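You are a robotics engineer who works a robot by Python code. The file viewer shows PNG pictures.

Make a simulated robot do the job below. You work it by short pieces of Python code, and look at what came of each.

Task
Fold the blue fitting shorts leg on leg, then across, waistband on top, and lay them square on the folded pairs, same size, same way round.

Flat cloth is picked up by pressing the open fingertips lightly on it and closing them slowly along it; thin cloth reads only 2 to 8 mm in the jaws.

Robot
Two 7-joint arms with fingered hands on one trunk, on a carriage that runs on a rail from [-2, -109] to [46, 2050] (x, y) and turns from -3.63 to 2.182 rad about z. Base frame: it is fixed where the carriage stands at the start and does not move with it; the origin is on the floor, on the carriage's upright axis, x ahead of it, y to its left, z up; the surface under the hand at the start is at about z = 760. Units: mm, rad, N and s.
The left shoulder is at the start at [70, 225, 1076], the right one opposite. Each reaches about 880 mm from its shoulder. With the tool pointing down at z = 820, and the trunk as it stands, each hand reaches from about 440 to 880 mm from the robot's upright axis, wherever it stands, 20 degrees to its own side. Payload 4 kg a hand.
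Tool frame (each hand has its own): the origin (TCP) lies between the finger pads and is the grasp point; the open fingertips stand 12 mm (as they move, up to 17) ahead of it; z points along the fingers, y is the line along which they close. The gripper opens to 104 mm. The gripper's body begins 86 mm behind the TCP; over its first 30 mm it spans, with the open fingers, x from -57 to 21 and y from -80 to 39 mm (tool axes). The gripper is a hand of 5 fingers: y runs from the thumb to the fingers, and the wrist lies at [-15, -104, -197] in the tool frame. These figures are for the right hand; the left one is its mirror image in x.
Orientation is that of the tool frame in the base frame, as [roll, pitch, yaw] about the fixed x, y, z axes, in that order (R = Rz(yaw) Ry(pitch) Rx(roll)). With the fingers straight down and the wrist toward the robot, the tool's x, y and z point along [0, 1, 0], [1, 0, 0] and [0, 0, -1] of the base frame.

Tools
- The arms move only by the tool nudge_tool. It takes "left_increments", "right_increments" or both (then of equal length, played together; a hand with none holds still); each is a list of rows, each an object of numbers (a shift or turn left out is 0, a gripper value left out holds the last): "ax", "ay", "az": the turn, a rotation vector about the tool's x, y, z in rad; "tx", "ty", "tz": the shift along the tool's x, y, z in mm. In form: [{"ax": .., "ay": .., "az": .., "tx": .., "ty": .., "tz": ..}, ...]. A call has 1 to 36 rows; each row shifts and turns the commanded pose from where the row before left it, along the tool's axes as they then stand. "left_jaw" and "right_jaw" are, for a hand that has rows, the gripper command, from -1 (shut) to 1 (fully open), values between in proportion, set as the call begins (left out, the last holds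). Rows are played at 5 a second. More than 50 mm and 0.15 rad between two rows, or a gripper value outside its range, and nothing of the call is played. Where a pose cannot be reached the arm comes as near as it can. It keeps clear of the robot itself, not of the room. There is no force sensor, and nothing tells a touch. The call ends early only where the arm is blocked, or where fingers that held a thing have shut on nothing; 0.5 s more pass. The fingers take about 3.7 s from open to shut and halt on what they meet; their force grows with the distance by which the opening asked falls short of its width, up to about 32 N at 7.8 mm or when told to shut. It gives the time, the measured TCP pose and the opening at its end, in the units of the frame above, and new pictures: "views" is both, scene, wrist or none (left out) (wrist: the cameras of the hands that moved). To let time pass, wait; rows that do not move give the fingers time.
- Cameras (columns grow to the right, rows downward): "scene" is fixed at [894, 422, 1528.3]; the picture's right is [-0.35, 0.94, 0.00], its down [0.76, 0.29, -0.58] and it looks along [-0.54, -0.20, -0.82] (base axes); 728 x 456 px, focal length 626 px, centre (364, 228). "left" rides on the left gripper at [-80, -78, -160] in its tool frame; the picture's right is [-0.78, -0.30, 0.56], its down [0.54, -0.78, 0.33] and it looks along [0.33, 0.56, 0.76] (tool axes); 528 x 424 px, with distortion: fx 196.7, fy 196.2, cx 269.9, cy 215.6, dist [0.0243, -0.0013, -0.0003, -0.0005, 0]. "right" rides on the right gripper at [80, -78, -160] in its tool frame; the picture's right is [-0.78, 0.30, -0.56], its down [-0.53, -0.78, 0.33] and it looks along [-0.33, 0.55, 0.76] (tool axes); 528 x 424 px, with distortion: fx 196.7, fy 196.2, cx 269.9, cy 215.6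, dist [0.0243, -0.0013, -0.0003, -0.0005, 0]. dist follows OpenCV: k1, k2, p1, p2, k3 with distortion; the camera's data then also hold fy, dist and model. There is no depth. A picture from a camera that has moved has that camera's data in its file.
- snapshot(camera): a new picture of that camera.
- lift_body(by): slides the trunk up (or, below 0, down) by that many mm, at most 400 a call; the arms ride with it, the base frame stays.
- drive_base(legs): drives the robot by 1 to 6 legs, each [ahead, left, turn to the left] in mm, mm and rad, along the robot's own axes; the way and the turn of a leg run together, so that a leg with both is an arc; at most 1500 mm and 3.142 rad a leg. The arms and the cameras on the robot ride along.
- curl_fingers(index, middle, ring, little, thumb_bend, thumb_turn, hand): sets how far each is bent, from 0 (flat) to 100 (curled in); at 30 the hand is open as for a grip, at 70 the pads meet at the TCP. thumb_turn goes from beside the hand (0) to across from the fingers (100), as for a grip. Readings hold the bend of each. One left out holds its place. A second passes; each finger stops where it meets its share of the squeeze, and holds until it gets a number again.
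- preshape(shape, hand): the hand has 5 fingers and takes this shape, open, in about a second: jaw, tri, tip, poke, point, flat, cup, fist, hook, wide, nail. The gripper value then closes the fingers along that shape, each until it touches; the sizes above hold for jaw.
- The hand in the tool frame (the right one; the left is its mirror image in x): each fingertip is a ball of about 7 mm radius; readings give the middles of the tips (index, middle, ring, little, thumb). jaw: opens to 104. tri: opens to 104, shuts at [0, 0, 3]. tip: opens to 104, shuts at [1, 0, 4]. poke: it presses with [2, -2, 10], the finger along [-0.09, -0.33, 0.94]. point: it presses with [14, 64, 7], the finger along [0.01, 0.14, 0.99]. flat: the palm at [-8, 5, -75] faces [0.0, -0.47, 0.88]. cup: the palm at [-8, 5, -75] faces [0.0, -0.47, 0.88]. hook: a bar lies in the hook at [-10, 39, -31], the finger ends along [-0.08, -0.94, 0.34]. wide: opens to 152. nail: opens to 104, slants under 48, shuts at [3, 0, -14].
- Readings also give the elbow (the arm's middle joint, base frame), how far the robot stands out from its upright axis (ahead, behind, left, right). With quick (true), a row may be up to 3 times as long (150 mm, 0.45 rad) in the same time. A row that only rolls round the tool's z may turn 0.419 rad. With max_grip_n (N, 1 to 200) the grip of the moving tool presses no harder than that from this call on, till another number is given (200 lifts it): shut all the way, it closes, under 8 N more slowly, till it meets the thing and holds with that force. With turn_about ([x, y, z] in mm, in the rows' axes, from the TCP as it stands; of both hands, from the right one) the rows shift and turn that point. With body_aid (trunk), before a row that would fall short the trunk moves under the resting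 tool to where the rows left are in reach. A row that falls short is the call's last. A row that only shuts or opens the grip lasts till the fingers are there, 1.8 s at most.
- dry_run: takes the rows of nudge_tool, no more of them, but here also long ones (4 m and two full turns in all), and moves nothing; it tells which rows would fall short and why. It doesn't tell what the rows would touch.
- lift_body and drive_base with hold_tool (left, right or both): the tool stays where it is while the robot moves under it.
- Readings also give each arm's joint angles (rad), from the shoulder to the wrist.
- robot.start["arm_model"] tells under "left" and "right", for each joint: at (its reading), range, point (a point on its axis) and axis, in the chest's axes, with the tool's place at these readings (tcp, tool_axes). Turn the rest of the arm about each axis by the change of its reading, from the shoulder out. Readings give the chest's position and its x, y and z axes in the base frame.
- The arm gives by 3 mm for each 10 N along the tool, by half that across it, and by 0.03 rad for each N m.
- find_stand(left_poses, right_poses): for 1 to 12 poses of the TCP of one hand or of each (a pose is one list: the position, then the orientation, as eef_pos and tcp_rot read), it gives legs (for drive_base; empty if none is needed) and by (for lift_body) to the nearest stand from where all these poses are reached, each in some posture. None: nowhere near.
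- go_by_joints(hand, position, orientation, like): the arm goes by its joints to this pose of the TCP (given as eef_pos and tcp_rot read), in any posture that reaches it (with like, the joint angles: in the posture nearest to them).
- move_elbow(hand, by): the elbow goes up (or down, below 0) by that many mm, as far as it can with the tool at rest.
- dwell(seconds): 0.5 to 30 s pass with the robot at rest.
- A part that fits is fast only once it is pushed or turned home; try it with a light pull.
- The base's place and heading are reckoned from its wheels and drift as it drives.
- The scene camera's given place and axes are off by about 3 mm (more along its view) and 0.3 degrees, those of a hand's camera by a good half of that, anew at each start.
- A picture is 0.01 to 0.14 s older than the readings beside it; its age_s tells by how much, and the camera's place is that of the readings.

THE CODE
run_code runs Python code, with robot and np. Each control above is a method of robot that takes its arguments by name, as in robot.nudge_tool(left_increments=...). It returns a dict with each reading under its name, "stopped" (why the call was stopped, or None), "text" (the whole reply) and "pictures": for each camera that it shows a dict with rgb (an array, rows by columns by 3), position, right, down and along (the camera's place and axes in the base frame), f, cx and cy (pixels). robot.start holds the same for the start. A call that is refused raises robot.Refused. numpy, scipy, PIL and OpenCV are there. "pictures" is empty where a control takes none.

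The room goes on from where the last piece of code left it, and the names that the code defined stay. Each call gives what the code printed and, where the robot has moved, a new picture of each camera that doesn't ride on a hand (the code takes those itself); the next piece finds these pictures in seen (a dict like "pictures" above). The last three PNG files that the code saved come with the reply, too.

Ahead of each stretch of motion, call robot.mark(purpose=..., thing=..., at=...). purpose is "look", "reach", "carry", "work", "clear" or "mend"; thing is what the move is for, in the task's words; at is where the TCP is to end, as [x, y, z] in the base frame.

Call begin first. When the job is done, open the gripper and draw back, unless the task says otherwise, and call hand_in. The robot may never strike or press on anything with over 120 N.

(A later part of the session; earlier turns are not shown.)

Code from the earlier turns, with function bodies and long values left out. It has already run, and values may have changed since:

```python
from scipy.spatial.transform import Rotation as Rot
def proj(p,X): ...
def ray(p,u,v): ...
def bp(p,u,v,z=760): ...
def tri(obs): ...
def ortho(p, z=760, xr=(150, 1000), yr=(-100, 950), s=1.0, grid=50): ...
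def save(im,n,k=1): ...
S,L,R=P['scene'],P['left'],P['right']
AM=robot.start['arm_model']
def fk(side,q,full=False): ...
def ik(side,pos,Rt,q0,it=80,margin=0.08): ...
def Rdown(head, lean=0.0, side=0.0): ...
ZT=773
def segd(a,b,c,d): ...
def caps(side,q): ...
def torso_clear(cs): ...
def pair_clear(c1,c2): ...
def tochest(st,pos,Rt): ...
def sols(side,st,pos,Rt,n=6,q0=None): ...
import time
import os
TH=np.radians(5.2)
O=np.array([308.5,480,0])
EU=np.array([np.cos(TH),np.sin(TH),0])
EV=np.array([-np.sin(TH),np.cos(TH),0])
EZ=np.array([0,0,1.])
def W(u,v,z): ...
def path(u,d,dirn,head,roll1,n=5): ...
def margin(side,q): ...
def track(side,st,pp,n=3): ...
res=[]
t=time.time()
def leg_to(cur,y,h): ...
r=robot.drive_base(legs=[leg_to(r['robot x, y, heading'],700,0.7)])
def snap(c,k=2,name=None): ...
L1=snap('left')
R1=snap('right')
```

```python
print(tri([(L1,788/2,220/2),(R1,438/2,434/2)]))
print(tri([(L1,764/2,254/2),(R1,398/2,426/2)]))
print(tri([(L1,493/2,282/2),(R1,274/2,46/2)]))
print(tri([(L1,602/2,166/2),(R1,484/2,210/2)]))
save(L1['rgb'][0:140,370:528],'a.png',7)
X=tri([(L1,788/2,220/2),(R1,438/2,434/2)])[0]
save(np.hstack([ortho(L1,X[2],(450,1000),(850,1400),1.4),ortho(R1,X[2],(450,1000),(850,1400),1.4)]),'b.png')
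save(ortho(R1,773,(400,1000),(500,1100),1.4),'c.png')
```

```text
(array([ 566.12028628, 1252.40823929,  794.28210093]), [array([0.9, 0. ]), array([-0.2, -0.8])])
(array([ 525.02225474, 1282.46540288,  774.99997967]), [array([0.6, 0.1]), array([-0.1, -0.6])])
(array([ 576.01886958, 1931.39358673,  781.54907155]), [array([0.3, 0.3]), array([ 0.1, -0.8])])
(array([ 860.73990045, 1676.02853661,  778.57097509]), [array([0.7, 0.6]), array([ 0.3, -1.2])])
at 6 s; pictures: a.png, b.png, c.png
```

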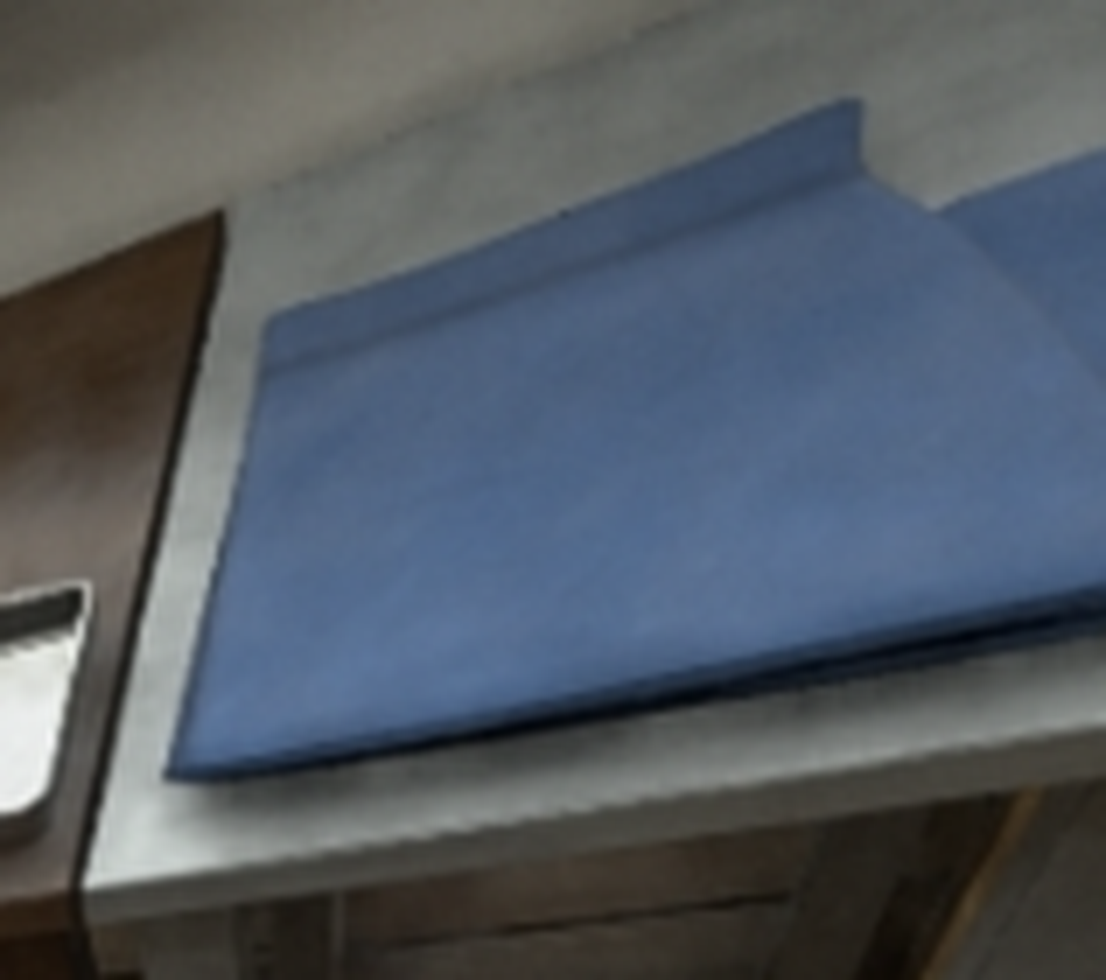

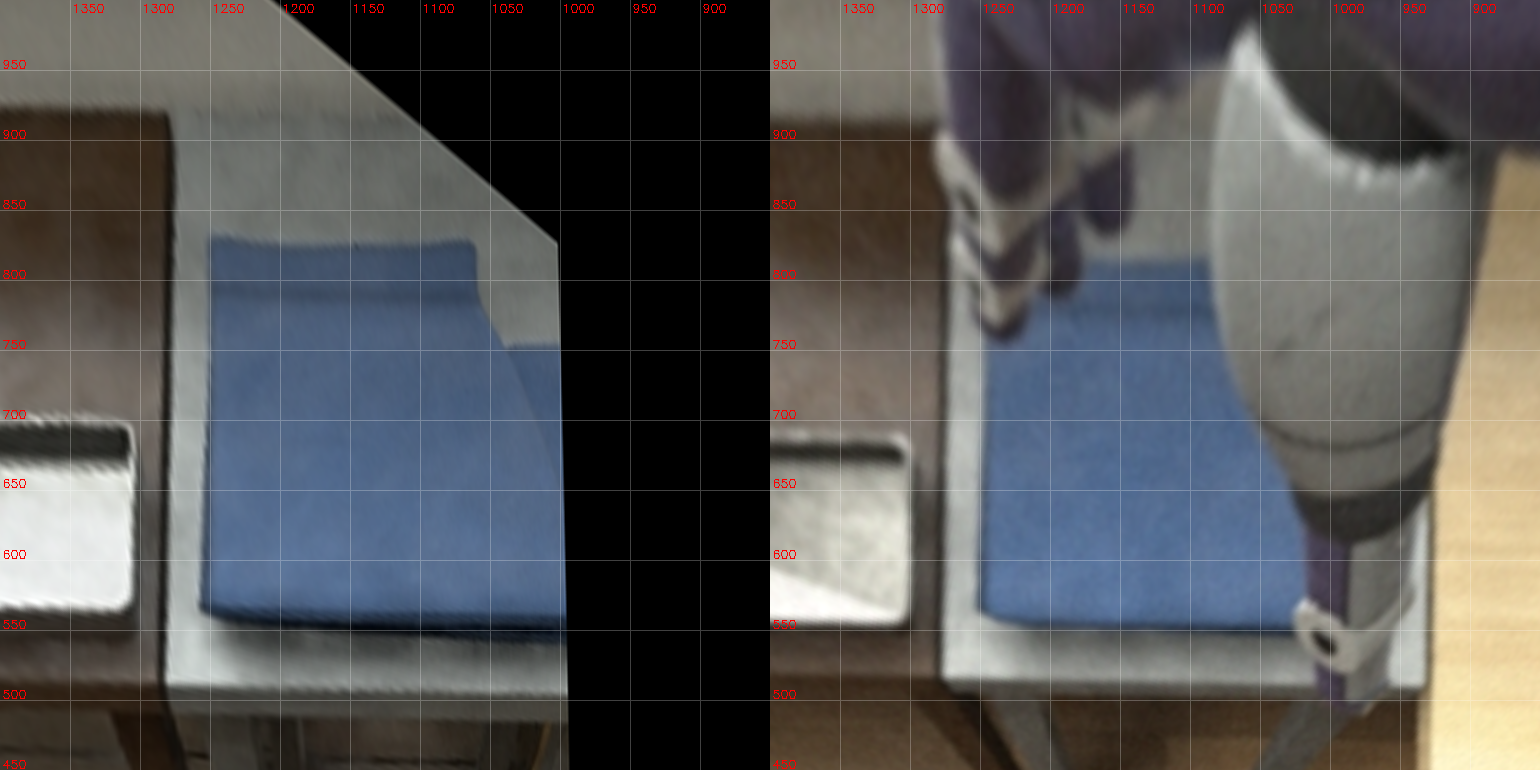

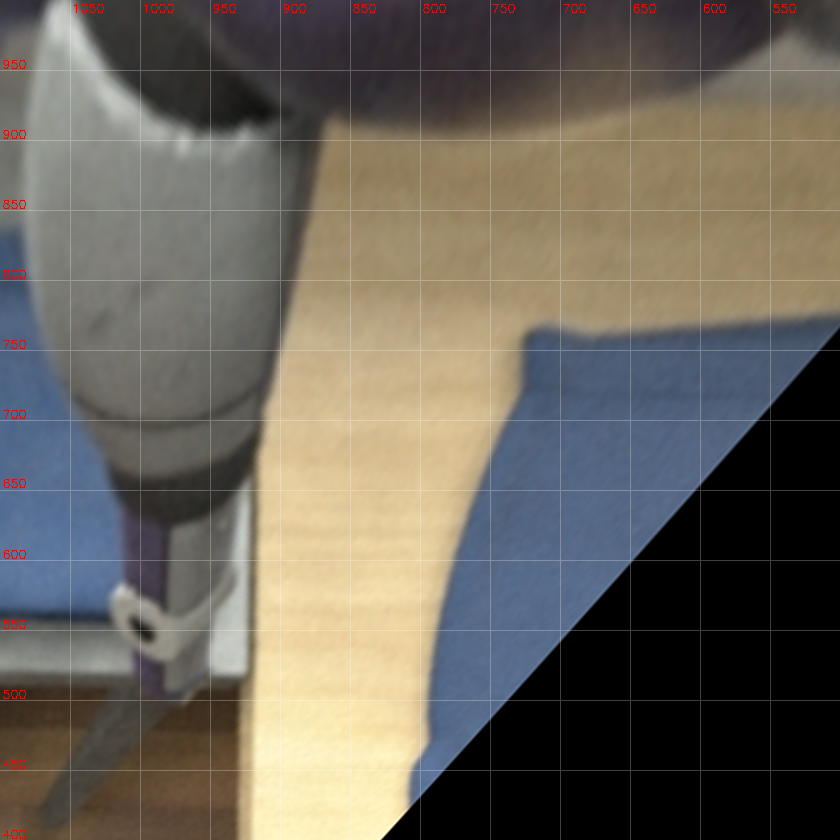

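```python
for n,(u,v) in dict(waistL=(665,706)).items(): print(n,bp(R1,u/2,v/2,ZT).round(0))
print('sill',tri([(L1,445/2,140/2),(R1,480/2,0/2)]))
UH,DH,UW,DW=50,293,415,185
def ori(head,roll): return Rot.from_rotvec(EU*roll).as_matrix()@Rdown(TH+head)
print(ori(0,0.8).round(2))
def bestsol(side,st,pos,Rt,n=5):
    s=sols(side,st,pos,Rt,n=n)
    return [(min(torso_clear(caps(side,q)),60)+100*min(margin(side,q),0.4),q) for q in s]
t=time.time()
for name,pl,pr,roll,ys in (('start',W(UH,DH,ZT+12),W(UW,DW,ZT+12),0,(350,450,550,650)),('end',W(UH,-DH,ZT+35),W(UW,-DW,ZT+35),0.8,(-50,50,150,250))):
  for z in (1100,1225):
    print(name,z)
    for y in ys:
        row=[]
        for h in (0.1,0.3,0.5,0.7,0.9):
            st=(y,h,z); a=bestsol('left',st,pl,ori(0,roll)); b=bestsol('right',st,pr,ori(0,roll))
            if a and b:
                sc=max((min(pair_clear(caps('left',x[1]),caps('right',w[1])),torso_clear(caps('left',x[1])),torso_clear(caps('right',w[1]))),min(margin('left',x[1]),margin('right',w[1]))) for x in a for w in b)
                row.append('%4d/%.2f'%sc)
            else: row.append('   %s%s    '%('-' if a else 'L','-' if b else 'R'))
        print(y,row)
print(time.time()-t)
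```

```text
waistL [761. 720. 773.]
sill (array([1129.90776495, 2300.02724123,  839.16682142]), [array([4.7, 3.8]), array([  2.1, -10. ])])
[[-0.06  1.   -0.07]
 [ 0.69  0.09  0.71]
 [ 0.72  0.   -0.7 ]]
start 1100
350 ['   -R    ', '   -R    ', ' 216/0.18', ' 223/0.13', ' 223/0.48']
450 ['   LR    ', '   L-    ', ' 198/0.20', ' 210/0.36', ' 208/0.51']
550 ['   L-    ', '   L-    ', ' 132/0.14', ' 144/0.28', ' 135/0.43']
650 ['   L-    ', '   L-    ', '  82/0.19', '  80/0.31', '  69/0.41']
start 1225
350 ['   -R    ', '   -R    ', '   -R    ', ' 223/0.31', ' 224/0.37']
450 ['   -R    ', '   -R    ', ' 211/0.44', ' 211/0.52', ' 211/0.34']
550 [' 149/0.16', ' 149/0.27', ' 149/0.37', ' 149/0.29', ' 149/0.28']
650 ['  88/0.22', '  88/0.32', '  88/0.33', '  88/0.30', '  88/0.08']
end 1100
-50 ['   -R    ', '   -R    ', '   L-    ', ' 128/0.14', ' 115/0.17']
50 ['   -R    ', '  69/0.08', '  92/0.10', '   L-    ', '   L-    ']
150 ['  51/0.08', '   L-    ', '   L-    ', '   L-    ', '   L-    ']
250 ['   L-    ', '   L-    ', '   L-    ', '   L-    ', '   L-    ']
end 1225
-50 ['   -R    ', '   -R    ', '   -R    ', ' 145/0.14', ' 128/0.08']
50 ['   -R    ', '   -R    ', ' 130/0.09', ' 115/0.08', '   L-    ']
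150 ['   -R    ', '  27/0.09', '   L-    ', '   L-    ', '   L-    ']
250 ['   L-    ', '   L-    ', '   L-    ', '   L-    ', '   L-    ']
3.4473447799682617
at 6 s; pictures: none, as the robot has not moved
```

```python
def score(side,st,pos,Rt,n=4):
    s=sols(side,st,pos,Rt,n=n,q0={'left':[0.8,-0.1,-1.4,1.6,0.4,-1.2,0.6],'right':[1.0,0.3,-1.0,0.8,-2,1,-1.8]}[side])
    if not s: return None
    return max(((min(torso_clear(caps(side,q))/200,margin(side,q)),q) for q in s),key=lambda a:a[0])
t=time.time()
for z in (1150,1225,1300):
  print('z',z)
  for h in (0.3,0.5,0.7,0.9):
    s=[]
    for hd in (0,20):
        ok=[y for y in range(250,600,50) if score('right',(y,h,z),W(UW,DW,ZT+12),ori(np.radians(hd),0),3)]
        s.append(('Rstart',hd,ok[:1]))
    for roll in (0.8,):
        ok=[y for y in range(-100,300,50) if score('right',(y,h,z),W(UW,-DW,ZT+35),ori(0,roll),3)]
        s.append(('Rend',ok[:1],ok[-1:]))
    print(' h',h,s); s=[]
    for roll in (0.4,0.8):
      for hd in (-30,0,30):
        ok=[y for y in range(-100,350,50) if score('left',(y,h,z),W(UH,-DH,ZT+35),ori(np.radians(hd),roll),3)]
        s.append((roll,hd,ok[-1:]))
    print('      Lend',s)
print(time.time()-t)
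```

```text
z 1150
 h 0.3 [('Rstart', 0, [450]), ('Rstart', 20, [450]), ('Rend', [50], [250])]
      Lend [(0.4, -30, [250]), (0.4, 0, [200]), (0.4, 30, [100]), (0.8, -30, [200]), (0.8, 0, [100]), (0.8, 30, [100])]
 h 0.5 [('Rstart', 0, [400]), ('Rstart', 20, [350]), ('Rend', [-50], [250])]
      Lend [(0.4, -30, [200]), (0.4, 0, [150]), (0.4, 30, [100]), (0.8, -30, [150]), (0.8, 0, [100]), (0.8, 30, [50])]
 h 0.7 [('Rstart', 0, [350]), ('Rstart', 20, [300]), ('Rend', [-100], [250])]
      Lend [(0.4, -30, [150]), (0.4, 0, [100]), (0.4, 30, [50]), (0.8, -30, [100]), (0.8, 0, [50]), (0.8, 30, [0])]
 h 0.9 [('Rstart', 0, [250]), ('Rstart', 20, [250]), ('Rend', [-100], [250])]
      Lend [(0.4, -30, [100]), (0.4, 0, [50]), (0.4, 30, [0]), (0.8, -30, [0]), (0.8, 0, [0]), (0.8, 30, [-50])]
z 1225
 h 0.3 [('Rstart', 0, [500]), ('Rstart', 20, [450]), ('Rend', [100], [250])]
      Lend [(0.4, -30, [300]), (0.4, 0, [250]), (0.4, 30, [150]), (0.8, -30, [200]), (0.8, 0, [150]), (0.8, 30, [100])]
 h 0.5 [('Rstart', 0, [400]), ('Rstart', 20, [400]), ('Rend', [0], [250])]
      Lend [(0.4, -30, [250]), (0.4, 0, [200]), (0.4, 30, [150]), (0.8, -30, [150]), (0.8, 0, [100]), (0.8, 30, [50])]
 h 0.7 [('Rstart', 0, [350]), ('Rstart', 20, [350]), ('Rend', [-50], [250])]
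      Lend [(0.4, -30, [200]), (0.4, 0, [150]), (0.4, 30, [100]), (0.8, -30, [100]), (0.8, 0, [100]), (0.8, 30, [50])]
 h 0.9 [('Rstart', 0, [300]), ('Rstart', 20, [300]), ('Rend', [-100], [250])]
      Lend [(0.4, -30, [100]), (0.4, 0, [100]), (0.4, 30, [50]), (0.8, -30, [50]), (0.8, 0, [0]), (0.8, 30, [-50])]
z 1300
 h 0.3 [('Rstart', 0, [550]), ('Rstart', 20, [550]), ('Rend', [200], [250])]
      Lend [(0.4, -30, [300]), (0.4, 0, [250]), (0.4, 30, [200]), (0.8, -30, [200]), (0.8, 0, [150]), (0.8, 30, [100])]
 h 0.5 [('Rstart', 0, [450]), ('Rstart', 20, [450]), ('Rend', [100], [250])]
      Lend [(0.4, -30, [250]), (0.4, 0, [200]), (0.4, 30, [150]), (0.8, -30, [150]), (0.8, 0, [100]), (0.8, 30, [50])]
 h 0.7 [('Rstart', 0, [400]), ('Rstart', 20, [400]), ('Rend', [0], [250])]
      Lend [(0.4, -30, [200]), (0.4, 0, [150]), (0.4, 30, [100]), (0.8, -30, [100]), (0.8, 0, [50]), (0.8, 30, [0])]
 h 0.9 [('Rstart', 0, [350]), ('Rstart', 20, [350]), ('Rend', [-50], [250])]
      Lend [(0.4, -30, [150]), (0.4, 0, [100]), (0.4, 30, [50]), (0.8, -30, [50]), (0.8, 0, [0]), (0.8, 30, [-50])]
9.743687152862549
at 6 s; pictures: none, as the robot has not moved
```

```python
from scipy.spatial.transform import Slerp
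def pose(r,s): return np.array(r[s+'_eef_pos'],float),Rot.from_euler('xyz',r[s+'_tcp_rot']).as_matrix()
def rows(T0,Ts):
    out=[];p,Rm=T0
    for p1,R1_ in Ts:
        t=Rm.T@(np.asarray(p1)-p);a=Rot.from_matrix(Rm.T@R1_).as_rotvec()
        out.append(dict(tx=float(t[0]),ty=float(t[1]),tz=float(t[2]),ax=float(a[0]),ay=float(a[1]),az=float(a[2])));p,Rm=np.asarray(p1,float),R1_
    return out
def ease(n,k=0.6):
    f=np.arange(1,n+1)/n; return (1-k)*f+k*(0.5-0.5*np.cos(np.pi*f))
def line(T0,T1,n,k=0.6,via=None):
    sl=Slerp([0,1],Rot.from_matrix([T0[1],T1[1]]));out=[]
    for f in np.clip(ease(n,k),0,1):
        p=T0[0]+(np.asarray(T1[0])-T0[0])*f if via is None else (1-f)**2*T0[0]+2*f*(1-f)*np.asarray(via)+f*f*np.asarray(T1[0])
        out.append((p,sl(f).as_matrix()))
    return out
def jaw(w): return float(np.clip(-1+2*w/104,-1,1))
def brief(r):
    print('t',r['clock'],'stopped',r['stopped'],'base',r['robot x, y, heading'],'chest',r['chest position'])
    for s in('left','right'):
        print(s,r[s+'_eef_pos'],r[s+'_tcp_rot'],'w',r[s+'_grip_width'],'bend',r[s+'_bend']);print('   tips',r[s+'_fingertips']);print('   q',r[s+'_joint angles'],'elbow',r[s+'_elbow'])
cur=r
off=np.array([7,320,0])
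TL=(W(UH,DH,1010)+off,ori(0,0));TR=(W(UW,DW,1000)+off,ori(0,0))
rl=rows(pose(cur,'left'),line(pose(cur,'left'),TL,14));rr=rows(pose(cur,'right'),line(pose(cur,'right'),TR,14))
print(TL[0],TR[0])
d=robot.dry_run(left_increments=rl,right_increments=rr);print(d['text'])
print(bp(S,157,215,0))
```

```text
[ 338.73887393 1096.3257578  1010.        ] [ 712.02499809 1021.85113453 1000.        ]
every row is in reach
left fingertips at the last pose, as now bent (base frame): [[397.0, 1097.0, 1006.0], [396.0, 1114.0, 1005.0], [395.0, 1131.0, 1009.0], [391.0, 1146.0, 1028.0], [280.0, 1092.0, 1007.0]]
right fingertips at the last pose, as now bent (base frame): [[769.0, 1034.0, 997.0], [772.0, 1017.0, 996.0], [773.0, 1001.0, 1000.0], [772.0, 985.0, 1019.0], [653.0, 1018.0, 998.0]]
[  62.99438468 -563.32407511    0.        ]
at 6 s; pictures: scene
```

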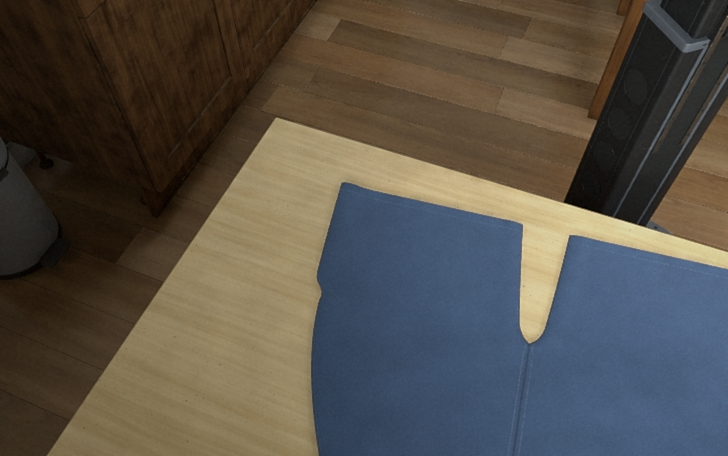

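```python
robot.mark(purpose='reach',thing='left leg of the blue shorts: hem corner and waistband corner',at=[332,776,785])
cur=robot.nudge_tool(left_increments=rl,right_increments=rr,left_jaw=jaw(55),right_jaw=jaw(55),views='wrist')
brief(cur)
L2=snap('left');R2=snap('right')
save(np.hstack([ortho(L2,810,(450,950),(850,1350),1.5),ortho(R2,810,(450,950),(850,1350),1.5)]),'b.png')
```

```text
t 9.7 stopped None base [17.4, 700.4, 0.696] chest [15.5, 700.5, 1225.9]
left [337.7, 1098.0, 1008.8] [-3.142, 0.002, 1.663] w 54.4 bend [49.0, 49.0, 48.0, 49.0, 49.0, 100.0]
   tips [[-6.3, 33.5, 3.7], [11.6, 34.9, 4.1], [26.3, 35.9, 0.3], [42.0, 37.4, -10.9], [0.0, -35.7, 3.3]]
   q [0.895, 0.672, -0.826, 2.114, 0.909, -1.484, 0.49] elbow [-33.0, 1215.0, 1064.0]
right [711.7, 1023.2, 999.8] [-3.138, 0.004, 1.66] w 54.4 bend [49.0, 49.0, 49.0, 49.0, 49.0, 100.0]
   tips [[5.8, 33.6, 4.4], [-10.6, 33.3, 4.3], [-26.5, 34.5, -0.3], [-41.7, 37.0, -12.7], [0.0, -34.8, 3.4]]
   q [1.47, 0.408, -1.47, 1.107, -2.306, 1.424, -1.798] elbow [533.0, 688.0, 1195.0]
at 10 s; pictures: scene, left.png, right.png, b.png
```

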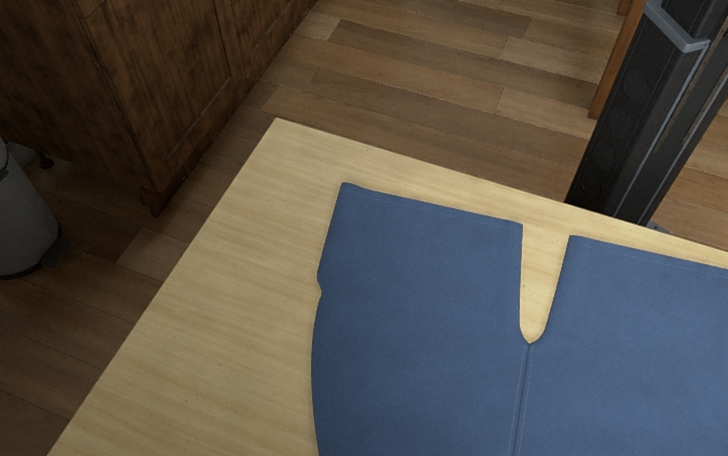

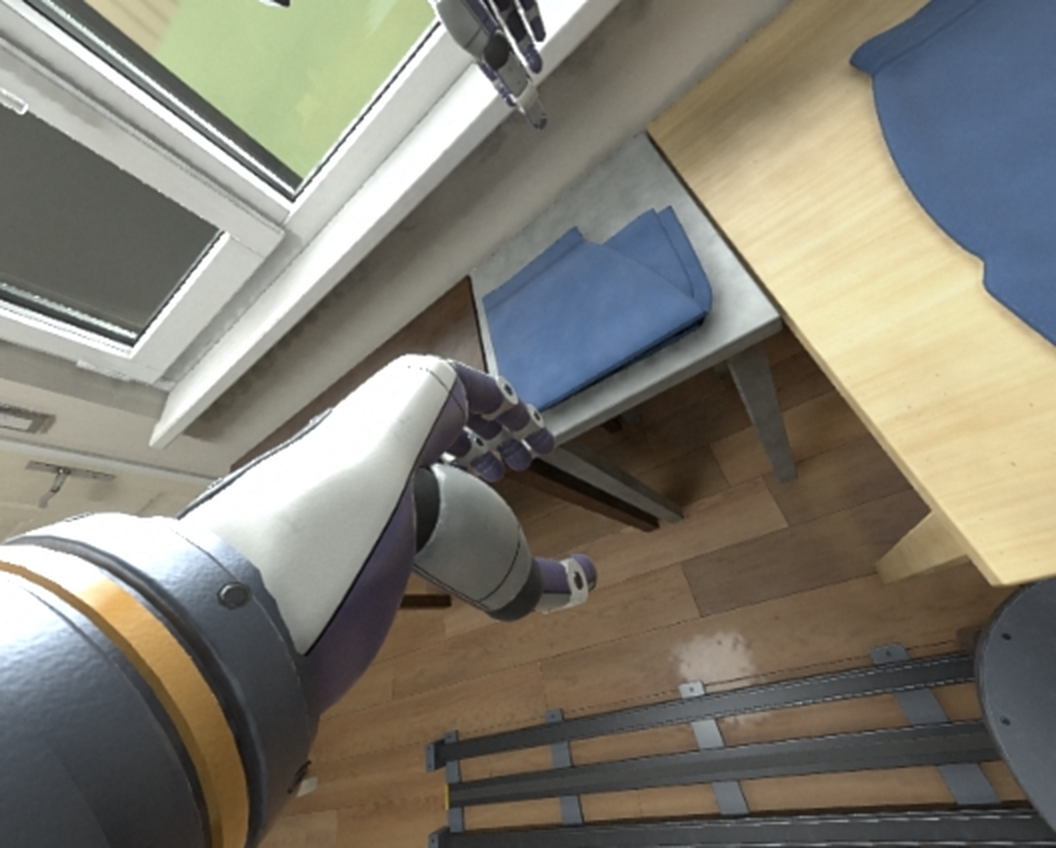

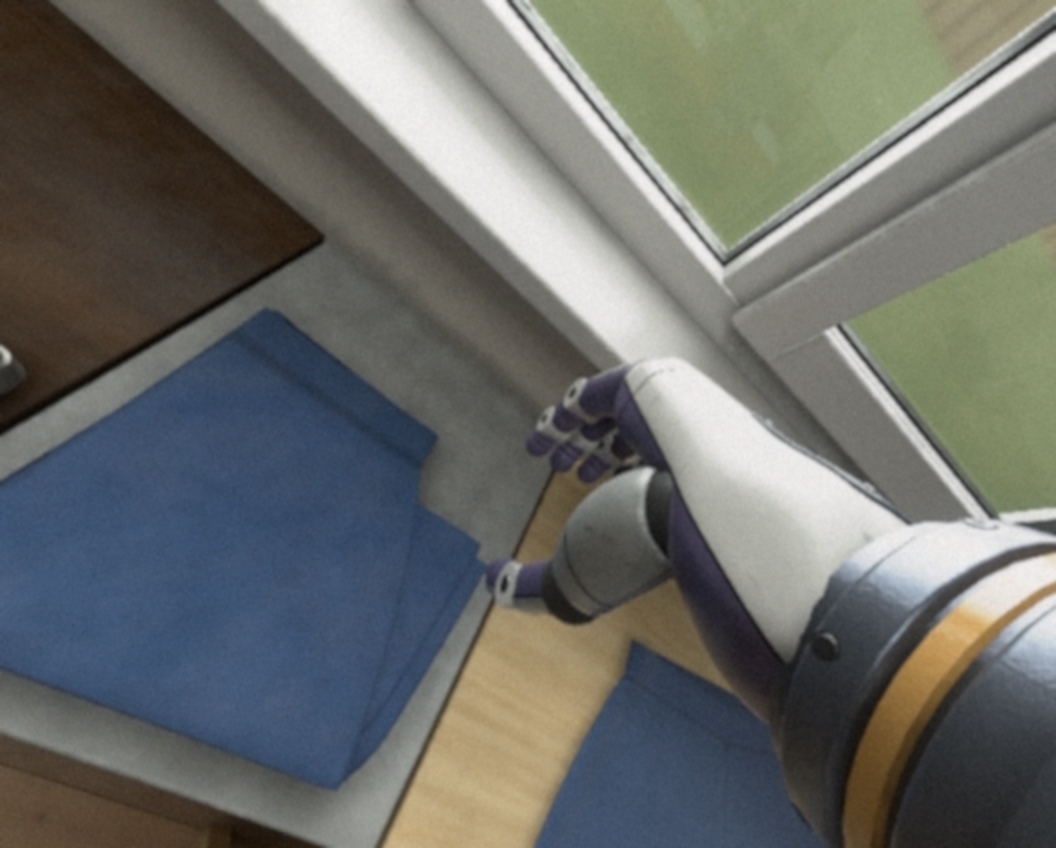

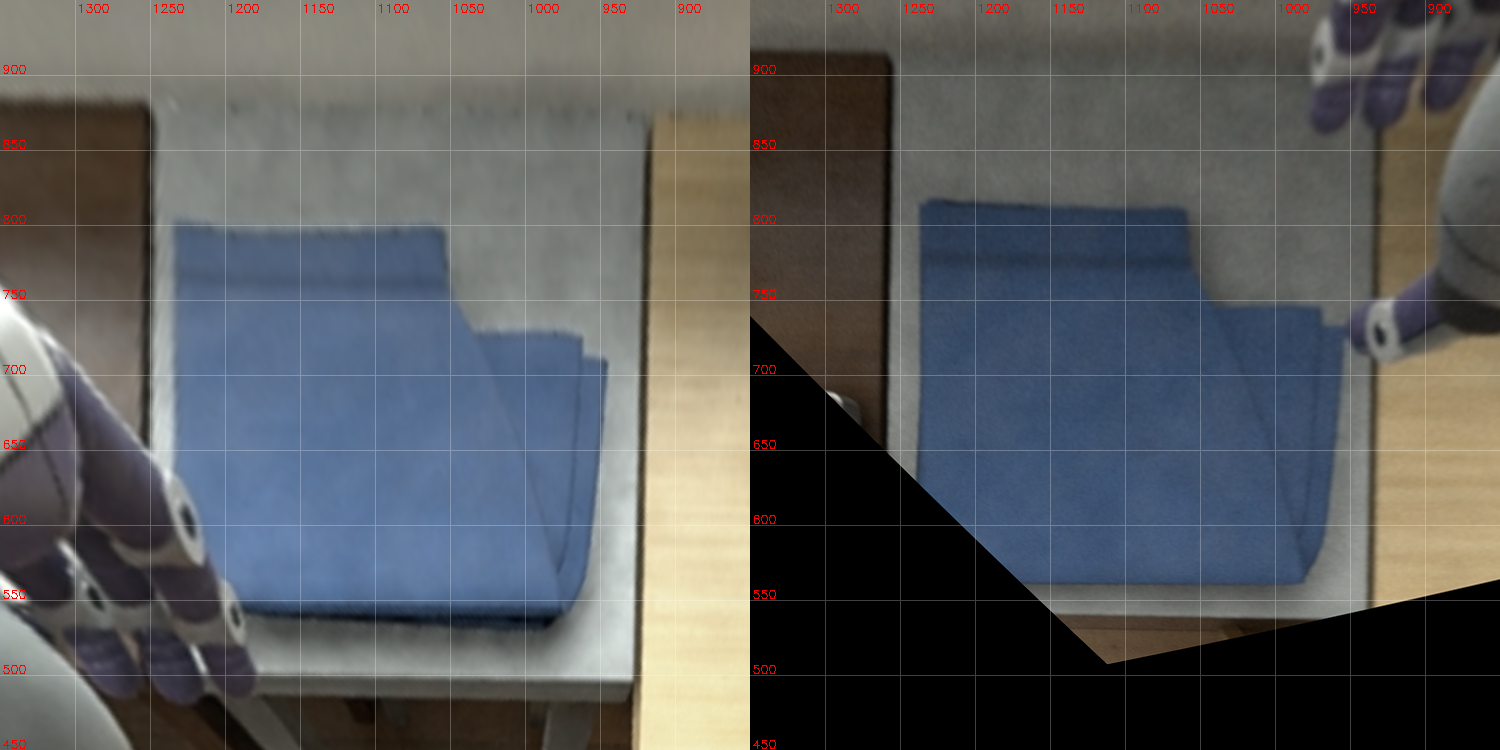

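```python
pts={
'waist seam':[(L2,483,299),(R2,266,309),(L1,816,92)],
'waist outer':[(L2,577,226),(R2,438,438),(L1,985,28)],
'hem top':[(L2,655,208),(R2,478,543)],
'fold outer':[(L2,706,314),(R2,336,787)],
'brown back':[(L2,470,276),(R2,324,240),(L1,803,60)],
'table back L':[(L2,648,129),(R2,556,472)],
'shorts waistL':[(L2,850,62),(R2,634,641),(R1,665,706)],
'grey front R':[(L2,781,318),(R1,497,679)],
'shorts notch':[(L2,985,262),(R1,497,824)],
}
for k,o in pts.items():
    X,e=tri([(p,u/2,v/2) for p,u,v in o]);print(k,X.round(0),e)
# sill front edge: intersect view planes
def plane(p,a,b):
    n=np.cross(ray(p,a[0]/2,a[1]/2),ray(p,b[0]/2,b[1]/2));n/=np.linalg.norm(n);return n,n@p['position']
n1,d1=plane(R2,(250,0),(620,352));n2,d2=plane(L2,(160,432),(600,0))
for y in (900,1100,1300): print('sill',np.linalg.solve(np.array([n1,n2,[0,1,0]]),[d1,d2,y]).round())
save(L2['rgb'][90:220,230:400],'a.png',6)
save(R2['rgb'][140:410,0:270],'c.png',4)
```

```text
waist seam [ 826. 1246.  790.] [array([-0.6,  0.2]), array([-0.4, -1.8]), array([1.4, 0.5])]
waist outer [ 819. 1057.  794.] [array([-1.3,  0.1]), array([-0. , -0.7]), array([1.8, 0.6])]
hem top [756. 958. 780.] [array([-0.6,  1.1]), array([1.3, 0.3])]
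fold outer [558. 974. 785.] [array([ 0.2, -0.2]), array([-0.4, -0. ])]
brown back [ 953. 1281.  763.] [array([-0.9, -0.1]), array([-0.3, -2.3]), array([1.5, 1.5])]
table back L [872. 916. 801.] [array([-1. ,  2.4]), array([2.3, 0.5])]
shorts waistL [763. 721. 773.] [array([0.7, 0.2]), array([0.2, 0.5]), array([ 0.2, -0.8])]
grey front R [531. 914. 749.] [array([ 0.1, -0.2]), array([-0.1, -0.1])]
shorts notch [457. 807. 793.] [array([-2.6,  3. ]), array([1.6, 1.5])]
sill [946. 900. 929.]
sill [ 929. 1100.  939.]
sill [ 911. 1300.  949.]
at 10 s; pictures: a.png, c.png
```

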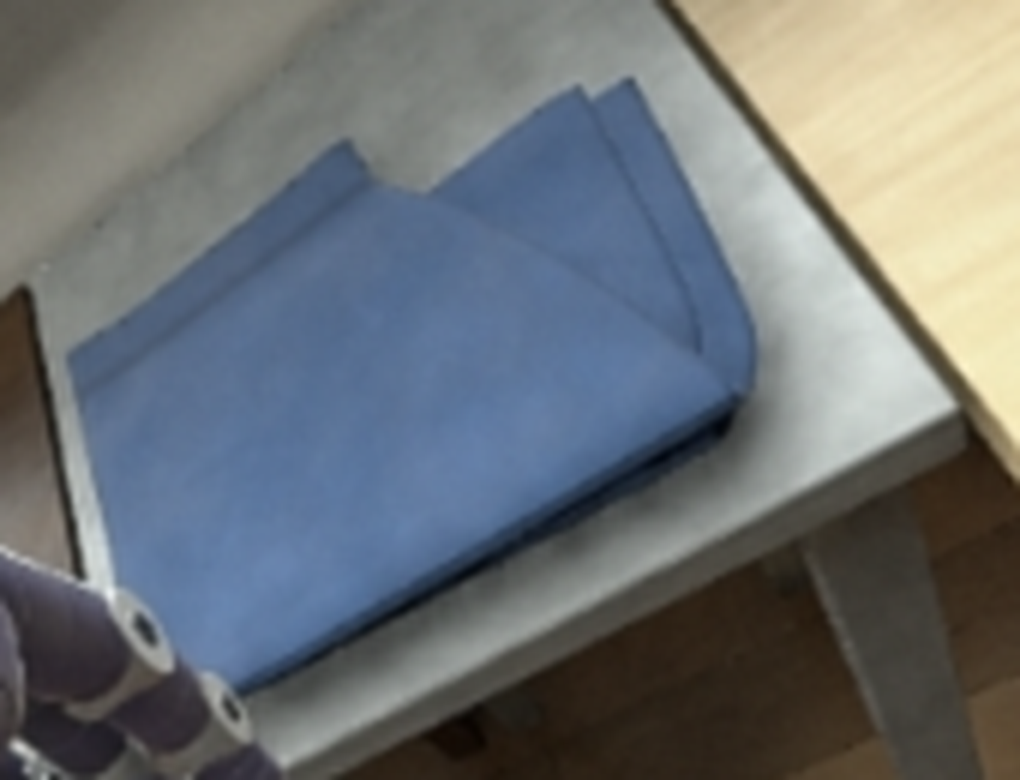

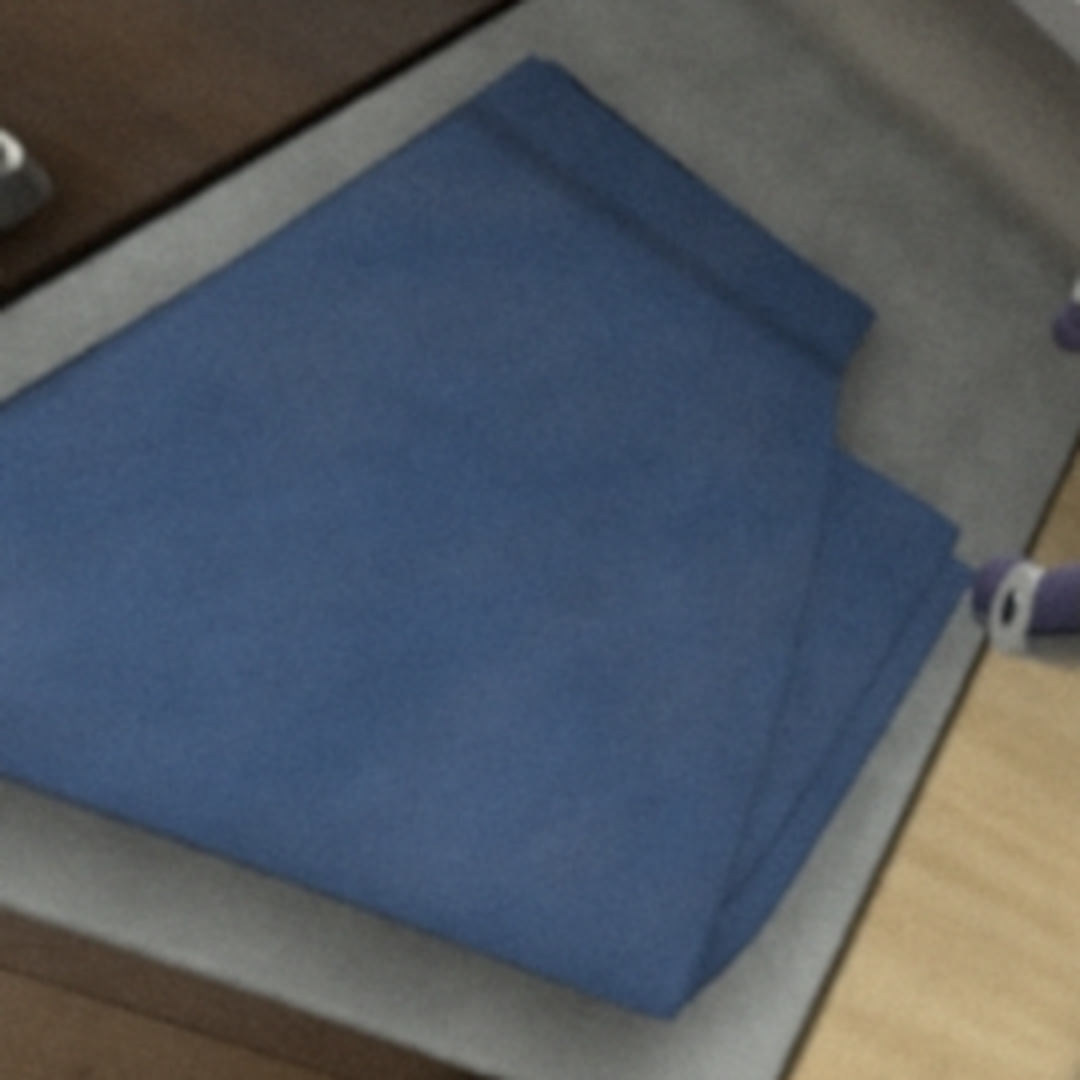

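```python
cur=robot.drive_base(legs=[leg_to(cur['robot x, y, heading'],385,cur['robot x, y, heading'][2])])
brief(cur);S3=cur['pictures']['scene']
L3=snap('left');R3=snap('right')
save(np.hstack([ortho(L3,765,(200,950),(400,1000),1.2),ortho(R3,765,(200,950),(400,1000),1.2)]),'b.png')
```

```text
t 12.0 stopped None base [10.0, 386.1, 0.693] chest [9.0, 390.1, 1225.9]
left [332.7, 786.3, 1008.5] [-3.142, 0.003, 1.662] w 54.4 bend [49.0, 49.0, 48.0, 49.0, 49.0, 100.0]
   tips [[-6.3, 33.5, 3.7], [11.6, 34.9, 4.1], [26.3, 35.9, 0.3], [42.0, 37.4, -10.9], [0.0, -35.7, 3.3]]
   q [0.897, 0.67, -0.826, 2.112, 0.909, -1.485, 0.49] elbow [-38.0, 902.0, 1064.0]
right [705.6, 711.0, 999.0] [-3.138, 0.005, 1.658] w 54.4 bend [49.0, 49.0, 49.0, 49.0, 49.0, 100.0]
   tips [[5.8, 33.6, 4.4], [-10.6, 33.3, 4.3], [-26.5, 34.5, -0.3], [-41.7, 37.0, -12.7], [0.0, -34.8, 3.4]]
   q [1.47, 0.408, -1.47, 1.108, -2.306, 1.424, -1.798] elbow [526.0, 375.0, 1195.0]
at 12 s; pictures: scene, left.png, right.png, b.png
```

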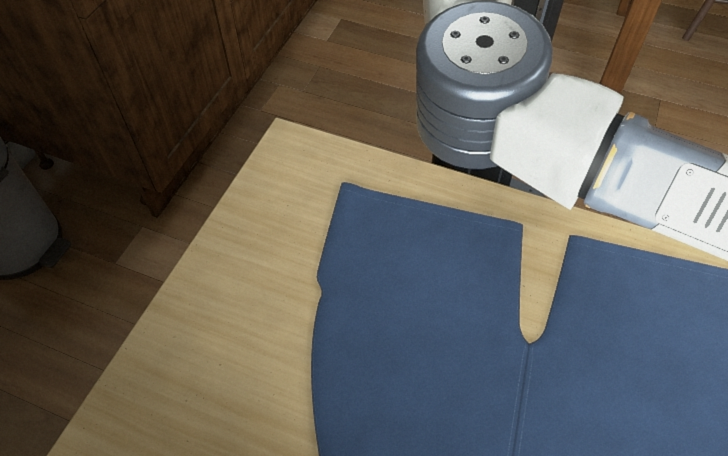

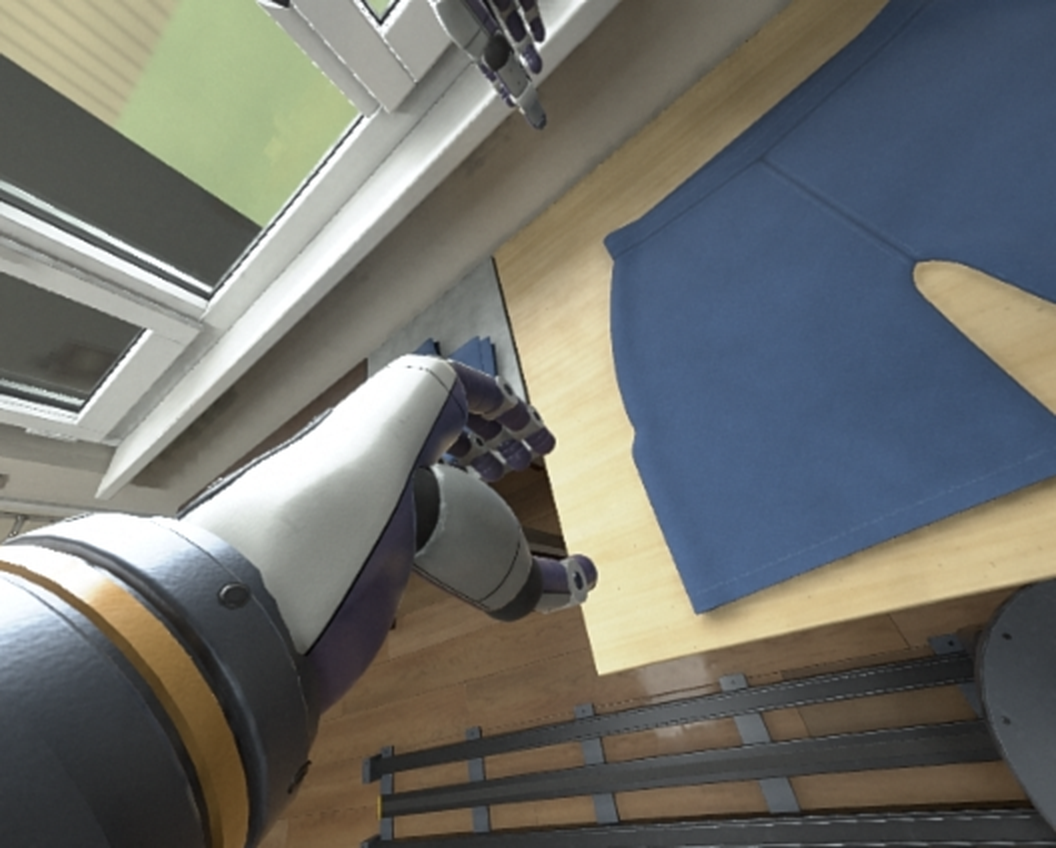

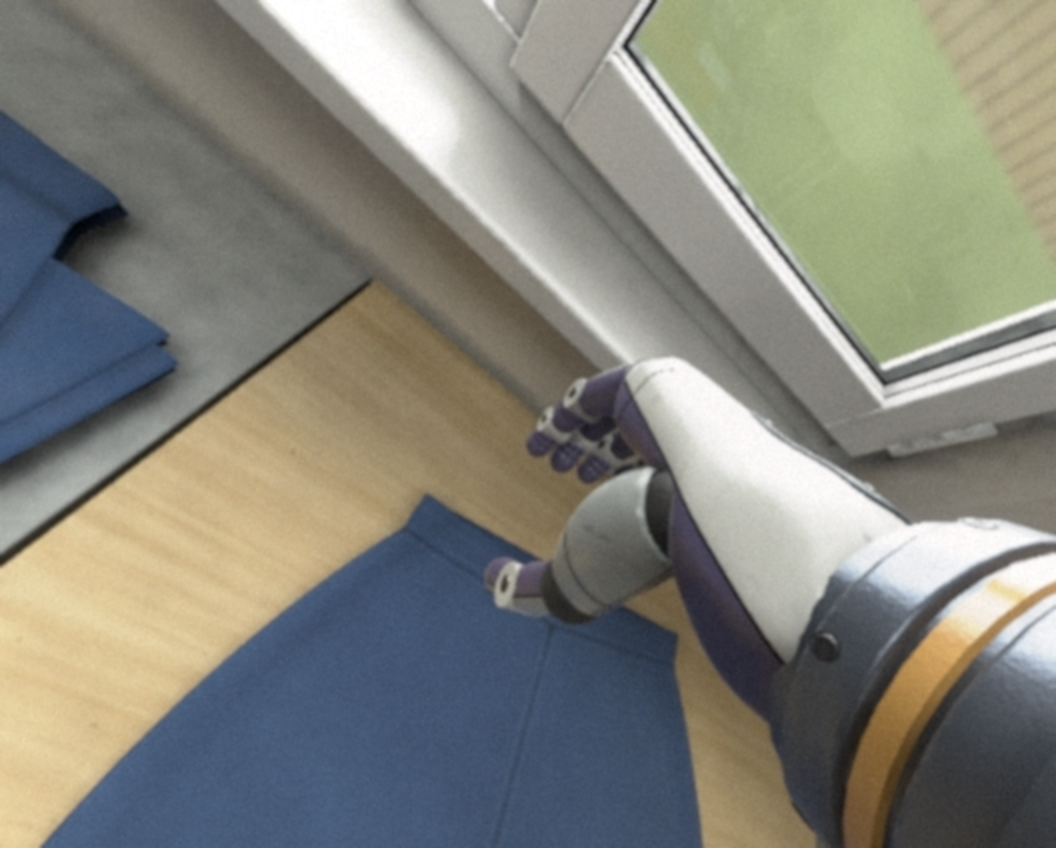

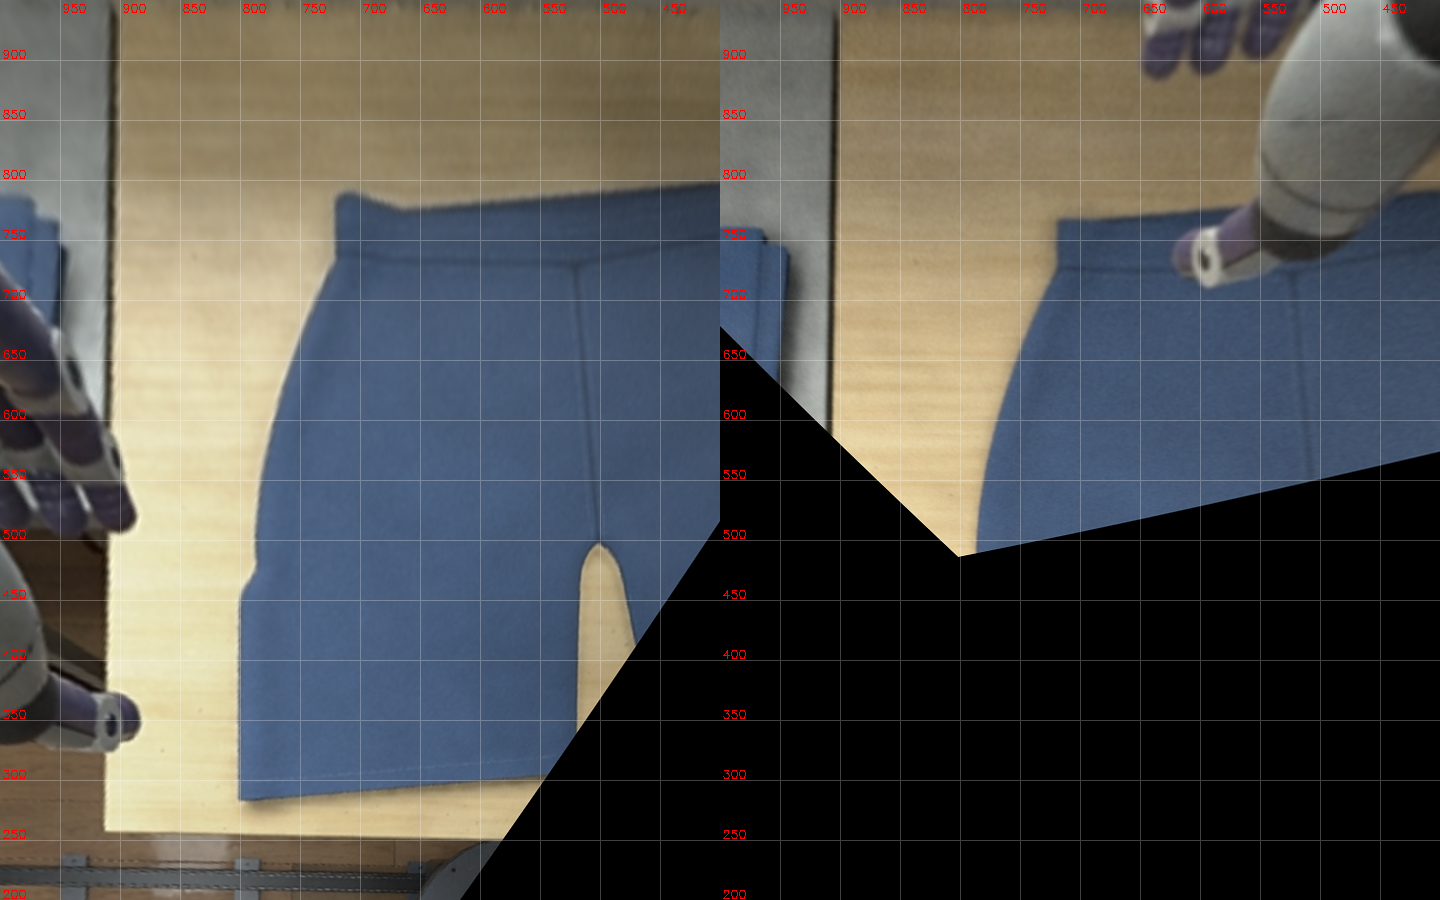

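```python
pts={
'waistL':[(L3,603,241),(R3,427,493)],
'band low':[(L3,615,260),(R3,404,528)],
'seam top':[(L3,761,160),(R3,552,626)],
'table back L':[(L3,494,257),(R3,373,280)],
'stack hem':[(L3,489,337),(R3,175,366)],
'crotch':[(L3,918,262),(S3,1060,687)],
'hemL':[(L3,698,614),(L,470,740)],
'tFL':[(L3,598,674),(L,414,787),(L2,992,586)],
'stack waist outer':[(R3,124,212),(R2,438,438),(L2,577,226)],
'stack hem2':[(R3,166,334),(R2,478,543),(L2,655,208)],
}
for k,o in pts.items():
    X,e=tri([(p,u/2,v/2) for p,u,v in o]);print(k,X.round(0),e)
save(L3['rgb'][200:350,280:480],'a.png',6)
save(R3['rgb'][200:350,140:340],'c.png',6)
save(S3['rgb'][160:320,280:440],'b.png',6)
```

```text
waistL [762. 720. 781.] [array([-0.1,  0.1]), array([0.2, 0. ])]
band low [725. 718. 772.] [array([-0.1,  0.1]), array([0.3, 0.1])]
seam top [722. 522. 766.] [array([-0.1,  0.1]), array([0.2, 0. ])]
table back L [944. 903. 760.] [array([ 0. , -0.1]), array([-0.1, -0.1])]
stack hem [733. 936. 787.] [array([ 0.2, -0.2]), array([-0.8, -0.4])]
crotch [492. 503. 772.] [array([ 1.5, -0.4]), array([1. , 1.1])]
hemL [282. 800. 760.] [array([0.2, 0.4]), array([-0.1, -0.3])]
tFL [257. 920. 752.] [array([-0.1,  0.5]), array([ 0.1, -0.6]), array([0.5, 0.3])]
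stack waist outer [ 822. 1053.  783.] [array([-0.9, -4.6]), array([0.6, 0.9]), array([1.3, 1.2])]
stack hem2 [754. 959. 782.] [array([ 0.8, -0.7]), array([1., 1.]), array([-0.7,  1.2])]
at 12 s; pictures: a.png, c.png, b.png
```

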